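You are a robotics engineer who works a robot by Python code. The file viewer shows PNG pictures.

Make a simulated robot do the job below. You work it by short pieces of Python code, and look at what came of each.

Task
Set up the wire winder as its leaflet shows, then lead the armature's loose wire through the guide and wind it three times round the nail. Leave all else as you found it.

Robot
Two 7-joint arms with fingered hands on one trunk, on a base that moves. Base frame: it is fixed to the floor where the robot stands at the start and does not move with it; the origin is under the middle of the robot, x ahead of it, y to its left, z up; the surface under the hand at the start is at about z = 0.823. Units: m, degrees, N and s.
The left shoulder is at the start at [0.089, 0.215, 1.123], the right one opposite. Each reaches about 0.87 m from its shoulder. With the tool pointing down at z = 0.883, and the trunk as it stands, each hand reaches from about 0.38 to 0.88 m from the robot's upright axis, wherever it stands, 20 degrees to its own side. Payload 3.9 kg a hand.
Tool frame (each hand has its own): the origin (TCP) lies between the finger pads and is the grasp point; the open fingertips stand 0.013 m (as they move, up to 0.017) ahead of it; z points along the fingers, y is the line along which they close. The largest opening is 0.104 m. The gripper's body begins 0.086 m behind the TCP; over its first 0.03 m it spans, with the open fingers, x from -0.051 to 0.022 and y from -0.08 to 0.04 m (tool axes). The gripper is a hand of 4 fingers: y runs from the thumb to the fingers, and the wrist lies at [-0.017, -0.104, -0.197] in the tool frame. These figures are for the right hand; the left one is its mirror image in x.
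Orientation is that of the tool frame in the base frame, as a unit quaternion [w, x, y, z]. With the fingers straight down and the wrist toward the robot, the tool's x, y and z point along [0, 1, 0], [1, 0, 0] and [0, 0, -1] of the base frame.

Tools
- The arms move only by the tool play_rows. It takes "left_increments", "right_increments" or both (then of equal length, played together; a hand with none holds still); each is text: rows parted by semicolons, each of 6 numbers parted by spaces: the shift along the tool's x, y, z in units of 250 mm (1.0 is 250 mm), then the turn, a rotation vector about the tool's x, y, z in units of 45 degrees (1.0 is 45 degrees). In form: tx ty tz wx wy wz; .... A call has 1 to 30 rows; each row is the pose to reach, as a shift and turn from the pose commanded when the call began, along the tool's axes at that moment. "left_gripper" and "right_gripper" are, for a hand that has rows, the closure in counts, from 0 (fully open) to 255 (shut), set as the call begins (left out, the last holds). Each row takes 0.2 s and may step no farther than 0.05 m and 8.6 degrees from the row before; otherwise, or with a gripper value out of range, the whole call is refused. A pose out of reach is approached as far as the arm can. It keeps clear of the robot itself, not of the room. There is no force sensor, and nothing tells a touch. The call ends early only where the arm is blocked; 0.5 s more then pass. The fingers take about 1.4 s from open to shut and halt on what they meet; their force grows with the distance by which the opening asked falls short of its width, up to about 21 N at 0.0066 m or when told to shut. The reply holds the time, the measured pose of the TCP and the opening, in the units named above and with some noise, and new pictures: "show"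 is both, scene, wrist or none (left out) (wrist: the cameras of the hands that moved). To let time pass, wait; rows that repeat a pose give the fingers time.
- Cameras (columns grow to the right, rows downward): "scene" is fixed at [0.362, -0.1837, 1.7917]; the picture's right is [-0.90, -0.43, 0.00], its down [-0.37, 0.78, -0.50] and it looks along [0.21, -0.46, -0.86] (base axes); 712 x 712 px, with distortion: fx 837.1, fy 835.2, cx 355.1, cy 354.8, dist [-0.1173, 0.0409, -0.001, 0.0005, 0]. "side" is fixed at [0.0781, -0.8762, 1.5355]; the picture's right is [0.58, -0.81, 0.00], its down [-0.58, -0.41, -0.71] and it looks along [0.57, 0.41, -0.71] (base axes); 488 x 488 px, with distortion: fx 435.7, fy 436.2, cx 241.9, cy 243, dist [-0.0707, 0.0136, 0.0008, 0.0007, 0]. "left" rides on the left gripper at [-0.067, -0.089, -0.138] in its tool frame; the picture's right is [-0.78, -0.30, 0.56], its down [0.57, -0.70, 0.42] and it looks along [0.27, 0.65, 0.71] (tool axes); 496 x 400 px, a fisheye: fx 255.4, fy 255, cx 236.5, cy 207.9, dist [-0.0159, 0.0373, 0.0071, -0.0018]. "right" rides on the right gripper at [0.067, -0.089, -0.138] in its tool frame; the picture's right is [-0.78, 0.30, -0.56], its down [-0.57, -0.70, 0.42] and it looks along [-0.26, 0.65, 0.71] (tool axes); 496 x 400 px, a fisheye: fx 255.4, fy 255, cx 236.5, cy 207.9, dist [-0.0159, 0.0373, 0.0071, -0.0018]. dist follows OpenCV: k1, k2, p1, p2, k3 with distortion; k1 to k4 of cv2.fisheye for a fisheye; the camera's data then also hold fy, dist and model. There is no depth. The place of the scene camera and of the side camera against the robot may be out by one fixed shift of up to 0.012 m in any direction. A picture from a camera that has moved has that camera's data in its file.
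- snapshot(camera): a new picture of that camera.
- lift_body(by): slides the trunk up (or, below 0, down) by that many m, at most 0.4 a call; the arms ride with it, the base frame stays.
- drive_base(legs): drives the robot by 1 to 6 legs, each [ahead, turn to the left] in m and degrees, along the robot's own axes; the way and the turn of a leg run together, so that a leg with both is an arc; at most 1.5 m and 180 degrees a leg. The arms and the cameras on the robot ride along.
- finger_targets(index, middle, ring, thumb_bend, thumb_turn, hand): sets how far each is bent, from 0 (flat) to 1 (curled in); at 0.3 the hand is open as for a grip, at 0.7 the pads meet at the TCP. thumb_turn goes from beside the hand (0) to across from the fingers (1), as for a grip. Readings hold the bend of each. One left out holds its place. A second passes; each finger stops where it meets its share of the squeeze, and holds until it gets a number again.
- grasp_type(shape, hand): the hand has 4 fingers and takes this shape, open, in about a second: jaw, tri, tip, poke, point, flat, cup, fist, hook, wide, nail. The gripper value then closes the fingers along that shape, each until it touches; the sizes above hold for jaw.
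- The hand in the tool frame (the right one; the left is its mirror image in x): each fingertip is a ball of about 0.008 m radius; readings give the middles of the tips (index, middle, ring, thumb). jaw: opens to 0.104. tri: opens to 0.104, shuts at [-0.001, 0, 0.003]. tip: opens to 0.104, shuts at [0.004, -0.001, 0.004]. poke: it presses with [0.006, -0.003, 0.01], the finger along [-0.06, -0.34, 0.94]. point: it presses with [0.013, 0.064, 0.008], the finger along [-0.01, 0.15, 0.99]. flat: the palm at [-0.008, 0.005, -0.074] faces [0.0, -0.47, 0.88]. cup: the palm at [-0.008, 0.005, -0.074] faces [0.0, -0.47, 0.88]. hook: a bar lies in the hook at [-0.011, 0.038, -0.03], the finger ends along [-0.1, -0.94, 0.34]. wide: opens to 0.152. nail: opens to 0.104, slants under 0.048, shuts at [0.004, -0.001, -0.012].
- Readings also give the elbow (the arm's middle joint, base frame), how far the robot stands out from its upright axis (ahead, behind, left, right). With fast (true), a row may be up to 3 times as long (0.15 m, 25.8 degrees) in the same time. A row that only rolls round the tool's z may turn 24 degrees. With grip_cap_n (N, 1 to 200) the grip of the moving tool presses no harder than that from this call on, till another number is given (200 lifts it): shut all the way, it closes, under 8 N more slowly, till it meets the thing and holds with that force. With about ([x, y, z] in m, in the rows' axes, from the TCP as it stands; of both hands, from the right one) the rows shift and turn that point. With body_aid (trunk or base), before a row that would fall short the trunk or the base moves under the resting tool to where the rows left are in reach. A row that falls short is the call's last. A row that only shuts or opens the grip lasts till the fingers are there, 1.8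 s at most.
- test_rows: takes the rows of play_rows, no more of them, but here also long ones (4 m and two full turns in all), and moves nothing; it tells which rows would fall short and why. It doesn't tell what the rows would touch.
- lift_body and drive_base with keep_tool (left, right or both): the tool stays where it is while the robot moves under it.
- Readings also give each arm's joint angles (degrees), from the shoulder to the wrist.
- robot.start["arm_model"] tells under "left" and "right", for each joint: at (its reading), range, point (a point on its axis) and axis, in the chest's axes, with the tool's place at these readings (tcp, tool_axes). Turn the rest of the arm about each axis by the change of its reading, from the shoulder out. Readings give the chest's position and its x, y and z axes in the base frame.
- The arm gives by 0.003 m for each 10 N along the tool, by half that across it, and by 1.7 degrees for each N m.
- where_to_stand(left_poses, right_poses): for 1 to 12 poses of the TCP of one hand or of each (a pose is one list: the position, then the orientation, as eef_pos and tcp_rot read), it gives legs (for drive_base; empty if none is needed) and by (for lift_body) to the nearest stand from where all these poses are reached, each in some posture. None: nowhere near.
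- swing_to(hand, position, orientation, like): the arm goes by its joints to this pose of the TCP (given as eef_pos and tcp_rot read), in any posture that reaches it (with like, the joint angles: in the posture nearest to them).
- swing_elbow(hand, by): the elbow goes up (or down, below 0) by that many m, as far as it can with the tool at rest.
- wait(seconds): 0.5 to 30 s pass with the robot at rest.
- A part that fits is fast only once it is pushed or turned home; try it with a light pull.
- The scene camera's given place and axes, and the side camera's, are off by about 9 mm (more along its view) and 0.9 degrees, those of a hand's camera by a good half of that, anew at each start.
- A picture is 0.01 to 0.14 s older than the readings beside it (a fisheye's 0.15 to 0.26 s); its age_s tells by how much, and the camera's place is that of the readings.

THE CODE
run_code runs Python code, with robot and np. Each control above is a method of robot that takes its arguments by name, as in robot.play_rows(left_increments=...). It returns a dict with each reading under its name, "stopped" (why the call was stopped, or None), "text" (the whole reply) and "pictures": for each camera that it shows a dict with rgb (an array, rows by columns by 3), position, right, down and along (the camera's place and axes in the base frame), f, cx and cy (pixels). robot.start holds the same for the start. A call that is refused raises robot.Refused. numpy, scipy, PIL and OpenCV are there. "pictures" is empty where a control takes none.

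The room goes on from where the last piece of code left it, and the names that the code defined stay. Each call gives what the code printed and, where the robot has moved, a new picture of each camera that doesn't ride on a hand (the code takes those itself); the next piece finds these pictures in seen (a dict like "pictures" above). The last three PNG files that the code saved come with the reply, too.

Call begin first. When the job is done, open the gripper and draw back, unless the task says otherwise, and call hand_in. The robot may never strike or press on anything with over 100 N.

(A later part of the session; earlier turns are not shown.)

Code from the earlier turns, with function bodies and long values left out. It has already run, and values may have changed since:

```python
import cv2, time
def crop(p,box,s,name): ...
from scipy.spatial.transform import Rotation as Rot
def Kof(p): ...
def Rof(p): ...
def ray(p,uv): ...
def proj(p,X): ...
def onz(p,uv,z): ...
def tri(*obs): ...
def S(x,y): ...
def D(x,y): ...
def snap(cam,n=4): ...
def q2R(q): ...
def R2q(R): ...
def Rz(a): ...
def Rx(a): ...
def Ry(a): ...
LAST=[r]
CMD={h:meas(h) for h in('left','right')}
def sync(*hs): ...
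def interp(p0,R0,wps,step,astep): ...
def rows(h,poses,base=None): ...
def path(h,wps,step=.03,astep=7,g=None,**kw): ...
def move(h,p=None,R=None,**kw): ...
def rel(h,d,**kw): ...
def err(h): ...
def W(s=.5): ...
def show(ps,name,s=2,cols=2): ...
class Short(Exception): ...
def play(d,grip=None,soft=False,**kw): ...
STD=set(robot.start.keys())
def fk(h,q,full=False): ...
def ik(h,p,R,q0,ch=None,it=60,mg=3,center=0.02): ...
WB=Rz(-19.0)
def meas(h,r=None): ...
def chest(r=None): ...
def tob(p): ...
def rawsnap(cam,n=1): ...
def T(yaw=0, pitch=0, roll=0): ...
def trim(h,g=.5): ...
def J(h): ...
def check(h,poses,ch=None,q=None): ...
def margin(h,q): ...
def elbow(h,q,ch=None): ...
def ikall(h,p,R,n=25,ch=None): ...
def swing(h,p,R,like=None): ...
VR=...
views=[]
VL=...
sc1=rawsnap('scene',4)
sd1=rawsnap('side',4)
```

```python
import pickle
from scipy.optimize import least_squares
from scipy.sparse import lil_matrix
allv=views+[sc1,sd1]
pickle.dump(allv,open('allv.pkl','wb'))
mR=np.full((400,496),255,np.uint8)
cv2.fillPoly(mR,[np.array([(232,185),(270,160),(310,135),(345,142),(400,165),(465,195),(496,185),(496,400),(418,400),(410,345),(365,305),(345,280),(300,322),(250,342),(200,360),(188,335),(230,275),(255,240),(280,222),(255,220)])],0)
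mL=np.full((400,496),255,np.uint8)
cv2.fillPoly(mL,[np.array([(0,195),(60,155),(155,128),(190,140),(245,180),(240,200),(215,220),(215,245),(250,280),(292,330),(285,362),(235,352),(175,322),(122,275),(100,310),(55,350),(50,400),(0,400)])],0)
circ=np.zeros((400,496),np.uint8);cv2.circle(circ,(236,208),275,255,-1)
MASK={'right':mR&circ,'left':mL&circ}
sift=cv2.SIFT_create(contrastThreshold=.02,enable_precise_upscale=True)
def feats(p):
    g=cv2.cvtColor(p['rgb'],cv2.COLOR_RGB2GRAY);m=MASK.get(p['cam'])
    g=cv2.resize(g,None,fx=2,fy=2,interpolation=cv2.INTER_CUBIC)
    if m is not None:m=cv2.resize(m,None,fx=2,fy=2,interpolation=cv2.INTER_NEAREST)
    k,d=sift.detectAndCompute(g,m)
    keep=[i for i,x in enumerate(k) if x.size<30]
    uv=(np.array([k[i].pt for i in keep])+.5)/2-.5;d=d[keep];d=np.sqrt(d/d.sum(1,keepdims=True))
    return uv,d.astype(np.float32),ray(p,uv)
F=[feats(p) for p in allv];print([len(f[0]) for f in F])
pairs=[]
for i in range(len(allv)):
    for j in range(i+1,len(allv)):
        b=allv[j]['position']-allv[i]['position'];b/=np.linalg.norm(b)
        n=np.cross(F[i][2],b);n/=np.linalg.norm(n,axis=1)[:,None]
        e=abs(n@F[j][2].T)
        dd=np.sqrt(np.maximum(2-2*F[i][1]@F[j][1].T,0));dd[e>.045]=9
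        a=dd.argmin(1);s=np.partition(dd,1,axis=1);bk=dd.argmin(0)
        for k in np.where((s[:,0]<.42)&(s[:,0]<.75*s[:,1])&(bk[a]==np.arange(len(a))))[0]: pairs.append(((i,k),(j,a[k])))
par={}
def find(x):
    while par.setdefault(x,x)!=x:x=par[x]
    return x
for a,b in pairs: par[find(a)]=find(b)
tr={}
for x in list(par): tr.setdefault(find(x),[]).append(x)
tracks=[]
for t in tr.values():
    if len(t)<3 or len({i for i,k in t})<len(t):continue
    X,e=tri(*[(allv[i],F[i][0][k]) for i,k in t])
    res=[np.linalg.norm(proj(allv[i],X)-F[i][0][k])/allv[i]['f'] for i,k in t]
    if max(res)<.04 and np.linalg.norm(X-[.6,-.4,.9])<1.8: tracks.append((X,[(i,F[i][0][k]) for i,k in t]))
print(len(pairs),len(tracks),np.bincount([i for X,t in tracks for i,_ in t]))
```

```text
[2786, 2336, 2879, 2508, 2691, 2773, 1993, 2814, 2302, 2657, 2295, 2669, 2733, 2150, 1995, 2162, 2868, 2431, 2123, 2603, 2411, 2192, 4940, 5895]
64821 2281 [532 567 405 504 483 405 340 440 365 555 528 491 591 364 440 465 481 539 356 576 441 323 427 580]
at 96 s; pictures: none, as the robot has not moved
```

```python
import scipy.sparse as sp, scipy.sparse.linalg as spl
def setpose(p,pos,R):
    q=dict(p);q['position']=np.array(pos);q['right'],q['down'],q['along']=R.T;return q
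def rv(x): return Rot.from_rotvec(x).as_matrix()
def lg(R): return Rot.from_matrix(R).as_rotvec()
def BA(allv,tracks,sp_=.0007,sr=.1,iters=12,he0=None):
    nv=len(allv);he={'right':np.zeros(6),'left':np.zeros(6)} if he0 is None else {k:v.copy() for k,v in he0.items()}
    pos=np.array([p['position'] for p in allv]);Rs=np.array([Rof(p) for p in allv]);pos0=pos.copy();R0=Rs.copy()
    X=np.array([t[0] for t in tracks]);vi=np.array([i for _,t in tracks for i,_ in t]);pi=np.array([k for k,(_,t) in enumerate(tracks) for _ in t]);uv=np.array([u for _,t in tracks for _,u in t])
    dc=np.zeros((len(vi),3));f=np.array([p['f'] for p in allv])[vi]
    for i,p in enumerate(allv):
        m=vi==i
        if m.any():dc[m]=np.atleast_2d(ray(p,uv[m]))@R0[i]
    e1=np.cross(dc,[0,1,0]);e1/=np.linalg.norm(e1,axis=1)[:,None];e2=np.cross(dc,e1);E=np.stack([e1,e2],1)
    N=6*nv+12+3*len(X)
    for it in range(iters):
        c=np.einsum('nji,nj->ni',Rs[vi],X[pi]-pos[vi]);d=np.linalg.norm(c,axis=1);u=c/d[:,None]
        res=np.einsum('nij,nj->ni',E,u)*f[:,None];rn=np.linalg.norm(res,axis=1)
        s=max(.3,6*.55**it);w=1/np.sqrt(1+(rn/s)**2)/.3
        Jc=np.einsum('nij,njk->nik',E,(np.eye(3)-u[:,:,None]*u[:,None,:]))/d[:,None,None]*(f*w)[:,None,None]
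        JX=np.einsum('nij,nkj->nik',Jc,Rs[vi]);Jr=np.cross(Jc,c[:,None,:])
        rr=np.repeat(np.arange(2*len(vi)),9);cols=np.concatenate([6*vi[:,None]+np.arange(6),6*nv+12+3*pi[:,None]+np.arange(3)],1)
        A=sp.csr_matrix((np.concatenate([-JX,Jr,JX],2).ravel(),(rr,np.repeat(cols[:,None,:],2,1).ravel())),shape=(2*len(vi),N));b=(res*w[:,None]).ravel()
        B=np.zeros((6*nv+12,6*nv+12));bb=np.zeros(6*nv+12);dev=[]
        for i,p in enumerate(allv):
            dv=np.r_[R0[i].T@(pos[i]-pos0[i]),lg(R0[i].T@Rs[i])];M=np.eye(6);M[:3,:3]=R0[i].T
            if p['cam'] in he:
                k=6*nv+6*(p['cam']=='left');ww=1/np.r_[[sp_]*3,[np.radians(sr)]*3];dv=dv-he[p['cam']];B[6*i:6*i+6,k:k+6]=-np.diag(ww)
            else: ww=1/np.r_[[.02]*3,[.03]*3]
            B[6*i:6*i+6,6*i:6*i+6]=ww[:,None]*M;bb[6*i:6*i+6]=ww*dv;dev.append(dv)
        ww=1/np.r_[[.005]*3,[.01]*3,[.005]*3,[.01]*3];B[-12:,-12:]=np.diag(ww);bb[-12:]=ww*np.r_[he['right'],he['left']]
        A=sp.vstack([A,sp.hstack([sp.csr_matrix(B),sp.csr_matrix((len(B),N-len(B)))])]).tocsr();b=np.r_[b,bb]
        H=(A.T@A+sp.diags(np.r_[np.zeros(len(B)),np.ones(N-len(B))*100])).tocsc()
        dx=spl.spsolve(H,-A.T@b,permc_spec='MMD_AT_PLUS_A')
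        for i in range(nv):pos[i]+=dx[6*i:6*i+3];Rs[i]=Rs[i]@rv(dx[6*i+3:6*i+6])
        he['right']+=dx[6*nv:6*nv+6];he['left']+=dx[6*nv+6:6*nv+12];X+=dx[6*nv+12:].reshape(-1,3)
    print('median px',np.median(rn),'frac<1',(rn<1).mean())
    return [setpose(p,pos[i],Rs[i]) for i,p in enumerate(allv)],he,X,np.array(dev),(vi,pi,rn,res,uv)
t0=time.time();cal,HE,XX,dev,info=BA(allv,tracks);print(time.time()-t0)
for h in HE:print(h,HE[h][:3]*1000,np.degrees(HE[h][3:]))
for i,p in enumerate(cal):
    s='%s %s %s %.2f'%(p['cam'],np.round(dev[i][:3]*1000,2),np.round(np.degrees(dev[i][3:]),2),np.median(info[2][info[0]==i]))
    if 'cmd' in p: s+=' cmd %s meas %s'%(np.round(p['cmd'][1].T@(p['position']-p['cmd'][0])*1000,1),np.round(p['meas'][1].T@(p['position']-p['meas'][0])*1000,1))
    print(s)
```

```text
median px 0.15946950178251112 frac<1 0.9075727808537238
14.0019052028656
right [-1.0606 -0.0721 -2.938 ] [-0.4843  0.3995  0.4617]
left [-1.188   4.6879  4.9824] [ 0.2305 -0.1082  0.1436]
right [0.58 0.01 0.01] [-0.06 -0.08  0.04] 0.17 cmd [  69.   -90.8 -140.1] meas [  68.7  -91.  -139.9]
right [ 0.14  0.68 -0.59] [0.04 0.08 0.  ] 0.14 cmd [  68.9  -90.4 -139.1] meas [  68.6  -93.3 -140. ]
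right [ 0.57 -0.18  0.99] [-0.01 -0.07 -0.08] 0.16 cmd [  69.   -89.6 -138.1] meas [  67.6  -92.1 -138.1]
right [-0.68 -0.82  0.37] [ 0.08 -0.03  0.01] 0.16 cmd [  68.5  -90.  -138.8] meas [  68.4  -91.6 -140. ]
right [1.03 0.31 0.71] [ 0.11 -0.06 -0.01] 0.16 cmd [  67.7  -90.7 -138.7] meas [  68.3  -90.9 -138.1]
right [-0.16 -0.53 -0.47] [-0.07  0.04  0.08] 0.18 cmd [  69.7  -90.8 -138.8] meas [  68.9  -91.3 -138.7]
right [-0.53 -0.52 -0.8 ] [ 0.07 -0.01 -0.08] 0.15 cmd [  69.3  -92.7 -138.2] meas [  69.3  -91.6 -139.2]
right [-0.15  1.14 -0.09] [ 0.05 -0.06 -0.  ] 0.22 cmd [  69.1  -91.6 -138.9] meas [  68.2  -92.3 -139.5]
right [-0.11  0.3   0.49] [-0.16  0.05  0.05] 0.15 cmd [  68.6  -91.3 -139.5] meas [  67.4  -92.2 -139.6]
right [-0.64  0.1  -0.71] [-0.08  0.01 -0.04] 0.17 cmd [  68.7  -91.5 -139. ] meas [  69.6  -91.4 -140.5]
right [-0.07 -0.49  0.03] [0.02 0.15 0.05] 0.15 cmd [  69.4  -90.9 -140. ] meas [  69.   -92.  -140.6]
left [-0.42  0.67  0.82] [ 0.02  0.11 -0.08] 0.16 cmd [ -63.1  -88.4 -132.7] meas [ -62.7  -89.  -132. ]
left [ 1.    0.55 -0.74] [ 0.03 -0.04 -0.02] 0.13 cmd [ -63.8  -89.  -132.6] meas [ -61.7  -89.3 -132.8]
left [ 0.06 -0.6   0.05] [0.07 0.05 0.02] 0.14 cmd [ -63.5  -88.5 -132.1] meas [ -60.9  -89.5 -133.6]
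left [ 0.54 -0.23  0.39] [-0.06 -0.    0.05] 0.18 cmd [ -62.7  -87.8 -133.2] meas [ -62.7  -88.6 -134.2]
left [ 0.16 -0.02 -0.73] [-0.02  0.   -0.03] 0.16 cmd [ -63.2  -88.9 -133.6] meas [ -61.   -88.5 -133.2]
left [ 0.26 -0.52 -0.46] [-0.01 -0.03  0.01] 0.14 cmd [ -62.9  -89.8 -133.6] meas [ -63.9  -87.  -133. ]
left [-0.64 -0.41  0.63] [ 0.05 -0.07  0.07] 0.15 cmd [ -62.6  -89.1 -132.9] meas [ -60.9  -88.8 -132.5]
left [-0.29 -0.21 -0.08] [ 0.06 -0.03 -0.01] 0.16 cmd [ -63.5  -88.3 -132.9] meas [ -62.3  -89.2 -132.6]
left [-0.15  0.68 -0.15] [-0.02  0.02  0.05] 0.14 cmd [ -62.3  -90.  -132.2] meas [ -61.   -88.4 -132.9]
left [0.17 0.14 0.28] [-0.04 -0.04  0.02] 0.17 cmd [ -63.7  -89.3 -133. ] meas [ -63.3  -89.6 -133. ]
left [-0.72  0.04  0.09] [-0.06  0.03 -0.09] 0.21 cmd [ -63.   -87.8 -134.6] meas [ -62.3  -88.8 -134.4]
scene [-7.07  3.18 29.83] [-0.34 -0.03  0.41] 0.13
side [0.37 0.37 3.97] [-0.54  0.15  0.25] 0.19
at 96 s; pictures: none, as the robot has not moved
```

```python
vi,pi,rn,res_,uv_=info
# map: points with descriptors
MP=[];MD=[]
for k,(X0,t) in enumerate(tracks):
    m=pi==k
    if (rn[m]<.7).sum()>=3 and (rn[m]<.7).mean()>.7:
        for (i,u),e in zip(t,rn[m]):
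            if e<.7:
                j=np.argmin(np.abs(F[i][0]-u).sum(1));MP.append(XX[k]);MD.append(F[i][1][j])
MP=np.array(MP);MD=np.array(MD);print(MP.shape)
for h in('right','left'):
    vs=[p for p in allv if p['cam']==h]
    dp=np.mean([p['meas'][0]-p['cmd'][0] for p in vs],0);dr=np.mean([lg(p['cmd'][1].T@p['meas'][1]) for p in vs],0)
    print(h,dp*1000,np.degrees(dr));CMD[h]=(CMD[h][0]+dp,CMD[h][1]@rv(dr))
MOUNT={}
for h in('right','left'):
    vs=[p for p in cal if p['cam']==h]
    Rm=Rot.from_matrix([p['meas'][1].T@Rof(p) for p in vs]).mean().as_matrix()
    tm=np.mean([p['meas'][1].T@(p['position']-p['meas'][0]) for p in vs],0)
    # second estimate: nominal mount + fitted offset
    t2=np.array([.067 if h=='right' else -.067,-.089,-.138])+Rm@HE[h][:3]
    print(h,tm,t2);MOUNT[h]=((tm+t2)/2,Rm)
FIX={'scene':(cal[-2]['position'],Rof(cal[-2])),'side':(cal[-1]['position'],Rof(cal[-1]))}
def loc(p,verbose=False):
    uv,d,_=feats(p);pos0=p['position'];R0=Rof(p)
    c=(MP-pos0)@R0;ok=c[:,2]>.02;MPk=MP[ok];pu=proj(p,MPk)
    dist=np.linalg.norm(pu[:,None]-uv[None],axis=2);dd=np.sqrt(np.maximum(2-2*MD[ok]@d.T,0));dd[dist>3.5]=9
    b=dd.argmin(0);g=dd.min(0)<.5;Xs=MPk[b[g]];us=uv[g]
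    if len(Xs)<15: p['nloc']=0;return p
    def f(x):
        return np.r_[((proj(setpose(p,pos0+x[:3],R0@rv(x[3:])),Xs)-us)).ravel()/.3]
    x=np.zeros(6)
    for s in(5,2,1.2,1.2):
        e=f(x).reshape(-1,2);w=np.repeat(1/np.sqrt(1+(np.linalg.norm(e,axis=1)/s)**4),2)
        x=least_squares(lambda x:np.r_[f(x)*w,x[:3]/.0006,x[3:]/np.radians(.08)],x,x_scale=1e-3).x
    q=setpose(p,pos0+x[:3],R0@rv(x[3:]));q['nloc']=int((np.linalg.norm(f(x).reshape(-1,2),axis=1)<2).sum())
    if verbose:print('loc',q['nloc'],len(Xs),x[:3]*1000,np.degrees(x[3:]))
    return q
def snap(cam,n=2,L=True):
    p=rawsnap(cam,n)
    if cam in FIX: return setpose(p,*FIX[cam])
    R0=Rof(p);p=setpose(p,p['position']+R0@HE[cam][:3],R0@rv(HE[cam][3:]))
    if L:p=loc(p)
    Rt=Rof(p)@MOUNT[cam][1].T;p['tool']=(p['position']-Rt@MOUNT[cam][0],Rt)
    return p
def look(p,X,size=.06,px=500,up=(0,0,1)):
    X=np.array(X,float);a=X-p['position'];d=np.linalg.norm(a);a/=d
    r_=np.cross(a,up)
    if np.linalg.norm(r_)<.15:r_=np.cross(a,(1,0,0))
    r_/=np.linalg.norm(r_);dn=np.cross(a,r_);f=px*d/size;c=(px-1)/2
    yy,xx=np.mgrid[:px,:px];Pn=p['position']+a+((xx-c)/f)[...,None]*r_+((yy-c)/f)[...,None]*dn
    m=proj(p,Pn.reshape(-1,3)).reshape(px,px,2).astype(np.float32)
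    im=cv2.remap(p['rgb'],m[...,0],m[...,1],cv2.INTER_LANCZOS4)
    return dict(rgb=im,position=p['position'],right=r_,down=dn,along=a,f=f,fy=f,cx=c,cy=c,dist=np.zeros(5),model='radial',cam='virt')
def vis(p,X,mg=8):
    if (np.array(X)-p['position'])@p['along']<0:return False
    u=proj(p,X);h,w=p['rgb'].shape[:2]
    if not(mg<u[0]<w-mg and mg<u[1]<h-mg):return False
    return p['cam'] not in MASK or MASK[p['cam']][int(u[1]),int(u[0])]>0
def best(X,n=8,vs=None):
    vs=[p for p in (vs or cal) if vis(p,X)]
    return sorted(vs,key=lambda p:np.linalg.norm(p['position']-X)/p['f'])[:n]
def draw(v,segs,col=(0,255,0),gain=1):
    v=dict(v);im=v['rgb'].copy()
    for s in segs:
        u=np.atleast_2d(proj(v,np.array(s)))
        if len(u)==1: cv2.drawMarker(im,tuple(np.round(u[0]).astype(int)),col,cv2.MARKER_CROSS,9,1)
        else: cv2.polylines(im,[np.round(u*16).astype(np.int32)],False,col,1,cv2.LINE_AA,4)
    v['rgb']=im;return v
def gam(v,g=.7):
    v=dict(v);v['rgb']=((v['rgb']/255.)**g*255).astype(np.uint8);return v
SC,SD=cal[-2],cal[-1]
def trib(a,b): return tri((SC,a),(SD,b))
for n,a,b in [('nail',S(265,393),D(499,482)),('cap1',S(405,432),D(556,668)),('cap2',S(546,553),D(464,718)),('disc',S(673,428),D(533,790)),('sockL',S(695,845),D(271,763)),('sockG',S(992,757),D(275,918)),('sockR',(499.2,430.2),D(424,957)),('spindle',(555.7,516),D(213,1001)),('screw',S(936,1166),D(62,857)),('screw2',S(1301,742),D(238,1142)),('screw3',S(716,968),D(208,779)),('bscrew',S(320,914),D(294,622)),('bscrew2',S(744,71),D(835,903)),('ring',S(154,593),D(447,518)),('armtip',S(762,88),D(803,885)),('armtip2',S(479,340),D(614,708)),('post1',S(295,715),D(356,548)),('post2',S(432,587),D(413,603))]:
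    print(n,*trib(a,b))
p=snap('left');print(p['nloc'],p['tool'][0]-CMD['left'][0],np.degrees(lg(p['tool'][1]@CMD['left'][1].T)))
p=snap('right');print(p['nloc'],p['tool'][0]-CMD['right'][0],np.degrees(lg(p['tool'][1]@CMD['right'][1].T)))
```

```text
(8460, 3)
right [ 0.7082 -0.0075 -0.3545] [ 0.0434 -0.0806  0.0255]
left [ 0.5245 -1.6327 -0.2364] [ 0.0029 -0.0888  0.1877]
right [ 0.0685 -0.0918 -0.1395] [ 0.0687 -0.0911 -0.1395]
left [-0.0621 -0.0888 -0.1331] [-0.0621 -0.0887 -0.1331]
nail [ 0.7855 -0.2899  0.9762] [0.0001 0.0001]
cap1 [ 0.7912 -0.355   0.8477] [0.0004 0.0004]
cap2 [ 0.7106 -0.3551  0.8498] [0.0002 0.0002]
disc [ 0.7105 -0.4304  0.852 ] [0.0006 0.0006]
sockL [ 0.5867 -0.3081  0.8446] [0.0001 0.0001]
sockG [ 0.5271 -0.412   0.8477] [0.0001 0.0001]
sockR [ 0.5861 -0.4835  0.8444] [0.0004 0.0004]
spindle [ 0.4694 -0.4405  0.8526] [0. 0.]
screw [ 0.4434 -0.2829  0.8275] [0. 0.]
screw2 [ 0.4432 -0.5089  0.8278] [0.0003 0.0003]
screw3 [ 0.5512 -0.2825  0.8271] [0.0004 0.0004]
bscrew [ 0.674  -0.1931  0.8292] [0.0001 0.0001]
bscrew2 [ 0.8185 -0.5966  0.8306] [0.0001 0.0001]
ring [ 0.7908 -0.2258  0.8955] [0. 0.]
armtip [ 0.7975 -0.5828  0.8526] [0.0003 0.0003]
armtip2 [ 0.7997 -0.4068  0.8481] [0.0004 0.0004]
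post1 [ 0.7116 -0.2265  0.9093] [0.0004 0.0004]
post2 [ 0.7112 -0.2959  0.9116] [0.0001 0.0001]
296 [0.0009 0.0001 0.0008] [0.015  0.0464 0.085 ]
314 [-0.0005  0.0006  0.0007] [-0.2489 -0.0347 -0.0764]
at 96 s; pictures: none, as the robot has not moved
```

```python
def zoom(X,size,name,n=8,segs=(),px=480,vs=None,cols=4,g=.7):
    L=[look(p,X,size,px) for p in best(np.array(X),n,vs)]
    show([draw(gam(v,g),segs) for v in L],name,1,cols);return L
zoom([.7115,-.296,.875],.11,'a.png');zoom([.791,-.226,.875],.10,'b.png');zoom([.586,-.4835,.84],.06,'c.png');
```

```text
at 96 s; pictures: a.png, b.png, c.png
```

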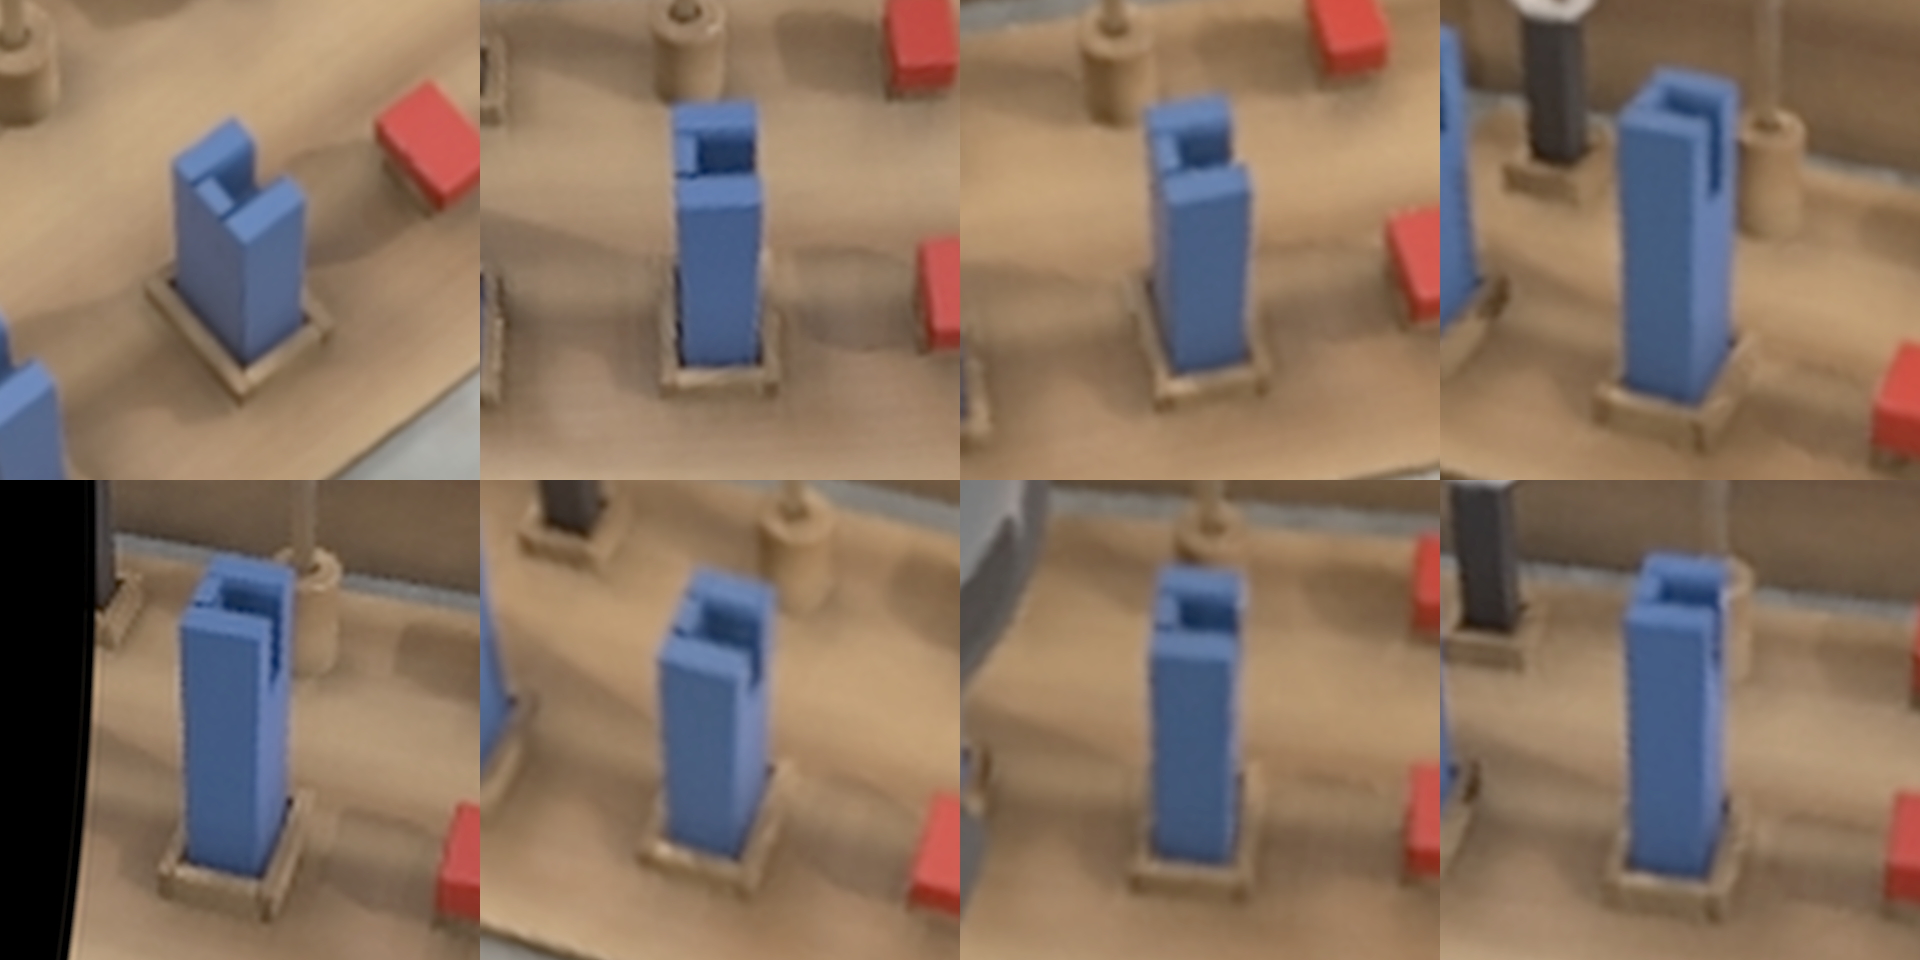

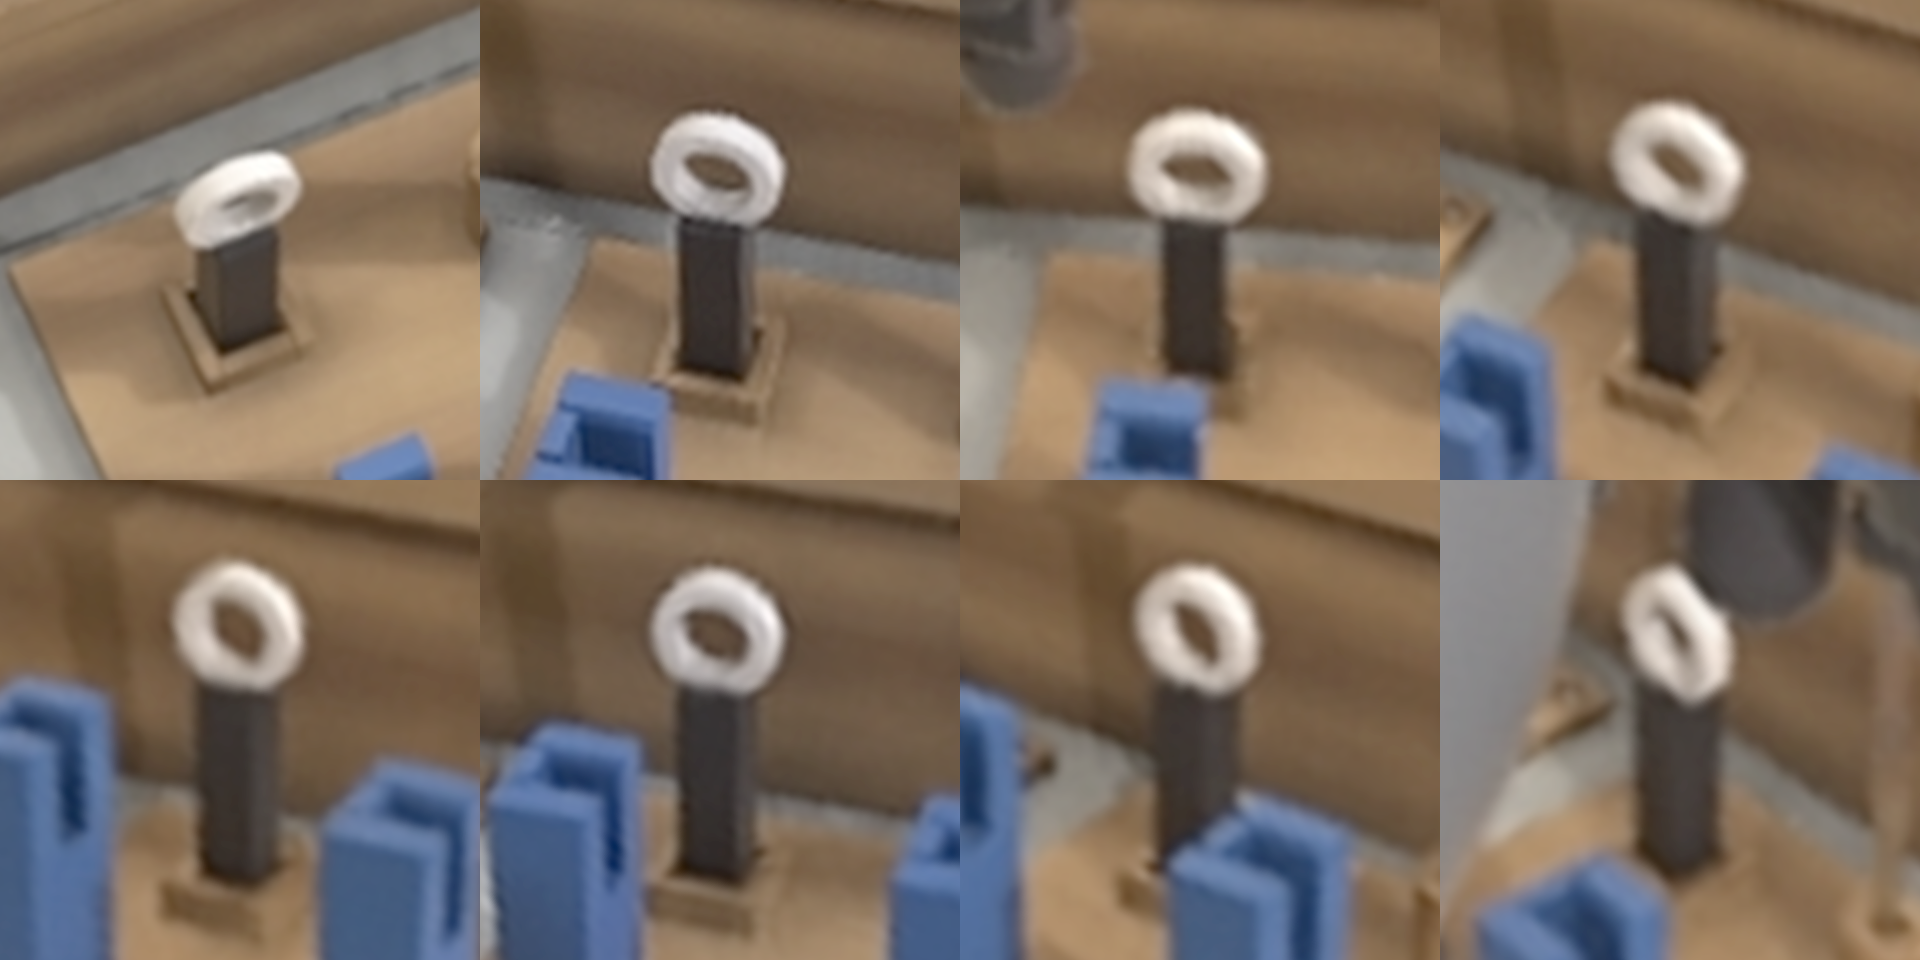

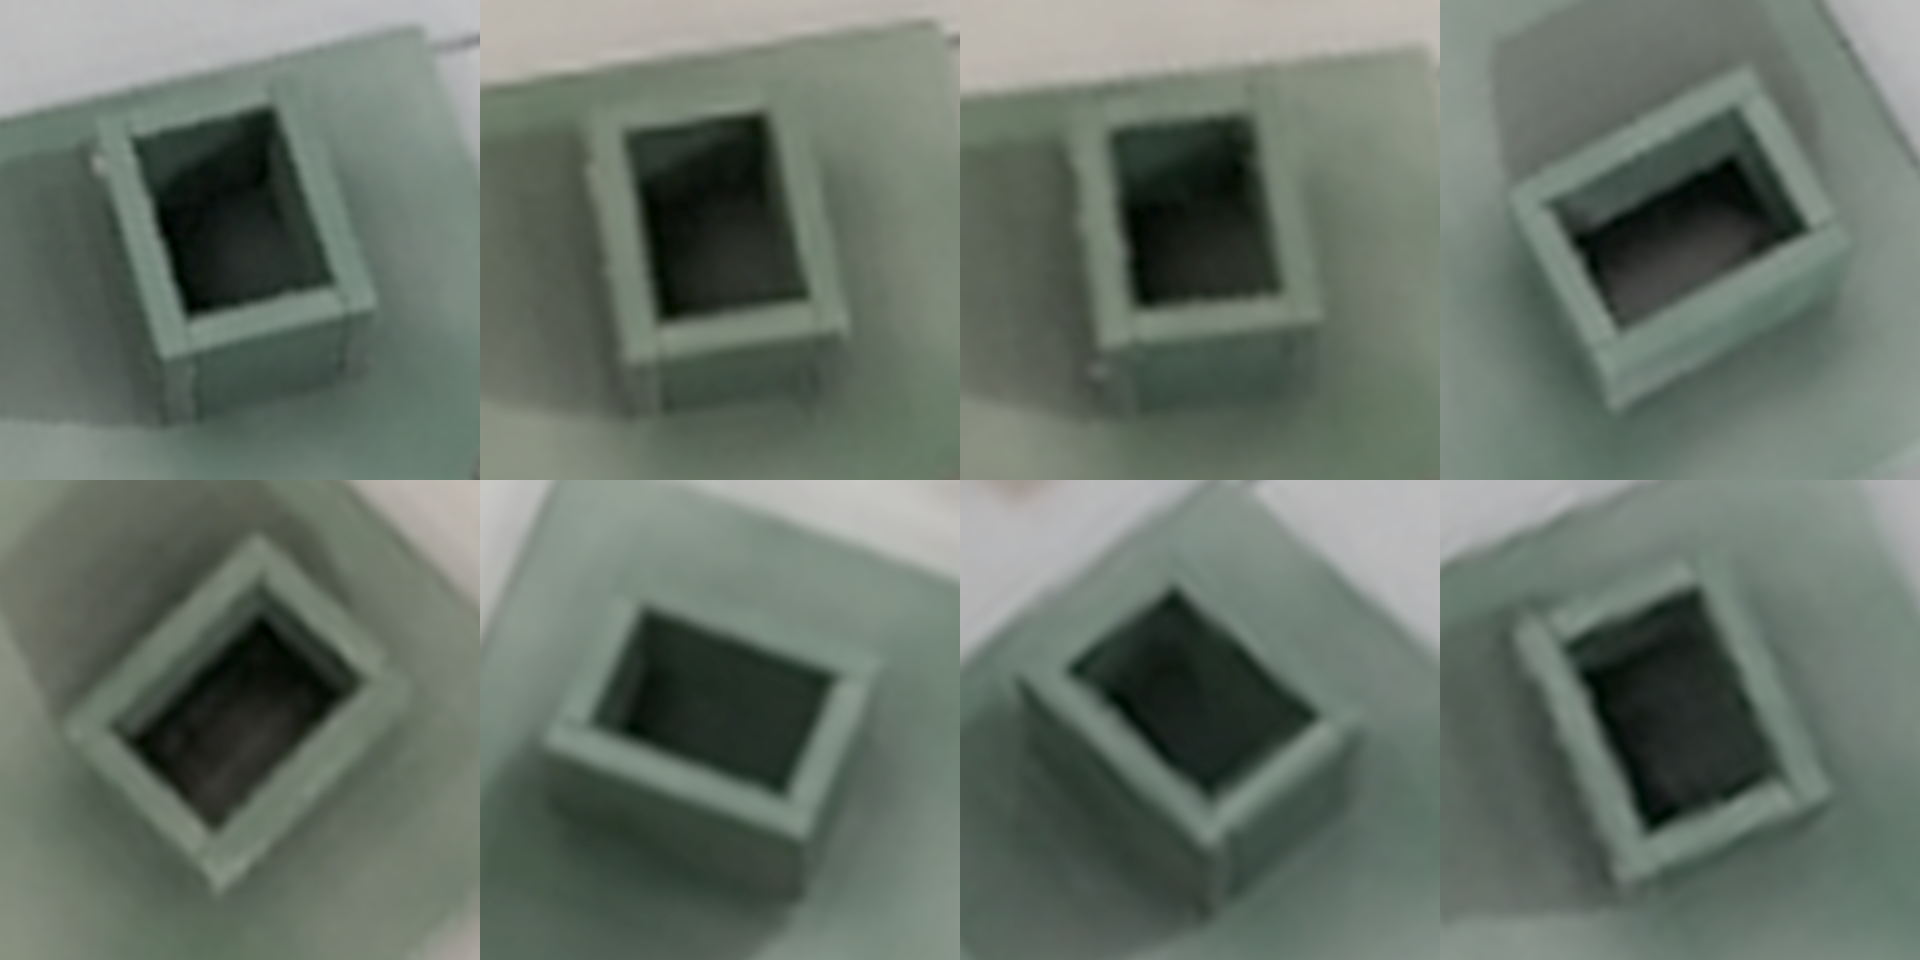

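```python
from scipy.ndimage import map_coordinates, gaussian_filter
def seg(a,b,n=8,m=.15): 
    t=np.linspace(m,1-m,n)[:,None];return np.array(a)*(1-t)+np.array(b)*t
def rect(c,a,b,R=np.eye(3),n=6):
    P_=[np.array(c)+R@[sx*a/2,sy*b/2,0] for sx,sy in[(1,1),(-1,1),(-1,-1),(1,-1)]]
    return [seg(P_[i],P_[(i+1)%4],n) for i in range(4)]
def circle(c,r_,R=np.eye(3),n=24,a0=0,a1=360):
    t=np.radians(np.linspace(a0,a1,n));return np.array(c)+np.c_[r_*np.cos(t),r_*np.sin(t),0*t]@R.T
def efit(model,x0,vs,rngs=(2.5,1.5,1.2,1),scale=None,prior=None,thr=4,vb=True):
    x=np.array(x0,float);x00=x.copy();scale=np.ones(len(x))*1e-3 if scale is None else np.array(scale)
    ims=[p['rgb'].astype(np.float32) for p in vs]
    for rg in rngs:
        obs=[]
        for p,im in zip(vs,ims):
            L=model(x,p,x);
            if not L: obs.append(None);continue
            U=[np.atleast_2d(proj(p,s)) for s in L];Tn=np.vstack([np.gradient(u,axis=0) for u in U]);U=np.vstack(U)
            Tn/=np.linalg.norm(Tn,axis=1)[:,None]+1e-12;Nn=np.c_[-Tn[:,1],Tn[:,0]]
            ts=np.arange(-rg-.75,rg+.751,.125);Q=U[:,None]+ts[None,:,None]*Nn[:,None]
            I=sum(np.stack([cv2.remap(im,(Q[...,0]+o*Tn[:,:1]).astype(np.float32),(Q[...,1]+o*Tn[:,1:]).astype(np.float32),cv2.INTER_CUBIC)]) [0] for o in(-.7,0,.7))/3
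            G=np.linalg.norm(I[:,12:]-I[:,:-12],axis=2);k=G.argmax(1);tt=ts[6:-6][k]
            ok=(k>0)&(k<G.shape[1]-1)&(G.max(1)>thr*1.5)
            h,w=im.shape[:2];ok&=(U[:,0]>2)&(U[:,0]<w-3)&(U[:,1]>2)&(U[:,1]<h-3)
            mk=p.get('mask',MASK.get(p['cam']))
            if mk is not None: ok&=mk[np.clip(U[:,1],0,h-1).astype(int),np.clip(U[:,0],0,w-1).astype(int)]>0
            obs.append((U+tt[:,None]*Nn,Nn,ok))
        xr=x.copy()
        def f(y,pr=True):
            o=[((np.atleast_2d(proj(p,np.vstack(model(y,p,xr))))-ob[0])*ob[1]).sum(1)[ob[2]] for p,ob in zip(vs,obs) if ob is not None]
            if prior is not None and pr:o.append((y-x00)/np.array(prior)*.3)
            return np.concatenate(o)
        s=least_squares(f,x,loss='cauchy',f_scale=.35,x_scale=scale,diff_step=None);x=s.x
    e=f(x,False)
    if vb:print('n',len(e),'med px %.2f'%np.median(abs(e)),'x',np.round(x,5),'sd',np.round(np.sqrt(np.diag(np.linalg.pinv(s.jac.T@s.jac)))*.4/scale,2))
    return x
def m_sock(x,p,xr): return rect(x[:3],x[3],x[4],Rz(x[5]))
G={}
for n,c,a,b in[('sockL',[.5865,-.308,.8446],.028,.02),('sockR',[.586,-.4835,.8446],.028,.02),('sockG',[.527,-.412,.8477],.014,.014)]:
    G[n]=efit(m_sock,c+[a,b,0],best(np.array(c),16),scale=[1e-3]*5+[1])
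def boxedges(c,a,b,h,R,cam,cr=None,Rr=None,top=True,vert=True,bottom=False,lo=.1,hi=.9):
    # c: centre of the top face; box hangs down by h along -R[:,2]
    cr=c if cr is None else cr;Rr=R if Rr is None else Rr
    d=Rr.T@(cam-cr);S4=[(1,1),(-1,1),(-1,-1),(1,-1)]
    P_=[np.array(c)+R@[sx*a/2,sy*b/2,0] for sx,sy in S4];dn=-R[:,2]*h
    fv=[d[1]>b/2,-d[0]>a/2,-d[1]>b/2,d[0]>a/2];L=[]
    for i in range(4):
        if top and not fv[i]:L.append(seg(P_[i],P_[(i+1)%4],6))
        if bottom and fv[i]:L.append(seg(P_[i]+dn,P_[(i+1)%4]+dn,6))
        if vert and fv[i]!=fv[i-1]:L.append(seg(P_[i]+dn*lo,P_[i]+dn*hi,12,0))
    return L
def m_post(x,p,xr): return boxedges(x[:3],x[3],x[4],.07,Rz(x[5]),p['position'],xr[:3],Rz(xr[5]))
for n,c in[('post1',[.7115,-.2262,.9105]),('post2',[.7112,-.296,.9105])]:
    G[n]=efit(m_post,c+[.026,.018,0],best(np.array(c),18),scale=[1e-3]*5+[1])
def m_cap(x,p,xr): return boxedges(x[:3],x[3],x[4],x[6],Rz(x[5]),p['position'],xr[:3],Rz(xr[5]),bottom=True,lo=.3,hi=.7)
for n,c in[('cap1',[.791,-.355,.850]),('cap2',[.711,-.355,.850])]:
    G[n]=efit(m_cap,c+[.026,.018,0,.01],best(np.array(c),18),scale=[1e-3]*5+[1,1e-3])
def wbox(c,a,b,h,R=np.eye(3)):
    P_=[np.array(c)+R@[sx*a/2,sy*b/2,0] for sx,sy in[(1,1),(-1,1),(-1,-1),(1,-1),(1,1)]];dn=-R[:,2]*h
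    return [np.array(P_),np.array(P_)+dn]+[np.array([q,q+dn]) for q in P_[:4]]
x=G['post2'];zoom([.7115,-.296,.875],.11,'a.png',segs=wbox(x[:3],x[3],x[4],.08,Rz(x[5])));
x=G['cap2'];zoom(x[:3],.06,'b.png',segs=wbox(x[:3],x[3],x[4],x[6],Rz(x[5])));
x=G['sockG'];zoom(x[:3],.05,'c.png',segs=wbox(x[:3],x[3],x[4],0,Rz(x[5])));
```

```text
n 375 med px 0.12 x [ 0.5861 -0.3087  0.8471  0.0268  0.0187  0.2878] sd [0.07 0.06 0.14 0.1  0.1  0.37]
n 376 med px 0.13 x [ 0.5863 -0.4827  0.847   0.0267  0.0186  0.2943] sd [0.07 0.05 0.15 0.1  0.1  0.36]
n 377 med px 0.13 x [ 0.5261 -0.4138  0.8469  0.0147  0.0147  0.0782] sd [0.05 0.05 0.13 0.09 0.1  0.55]
n 478 med px 0.13 x [ 0.711  -0.2255  0.9113  0.0253  0.0175  0.1507] sd [0.1  0.07 0.14 0.2  0.16 0.48]
n 606 med px 0.13 x [ 0.7112 -0.2954  0.9113  0.0252  0.0175 -0.1157] sd [0.09 0.05 0.12 0.18 0.11 0.29]
n 833 med px 0.13 x [ 0.7914 -0.3551  0.8518  0.0248  0.017  -0.3716  0.0118] sd [0.1  0.04 0.16 0.21 0.09 0.26 0.24]
n 828 med px 0.14 x [ 0.7115 -0.3553  0.8514  0.0248  0.0169 -0.4437  0.0118] sd [0.08 0.04 0.14 0.15 0.09 0.26 0.22]
at 96 s; pictures: a.png, b.png, c.png
```

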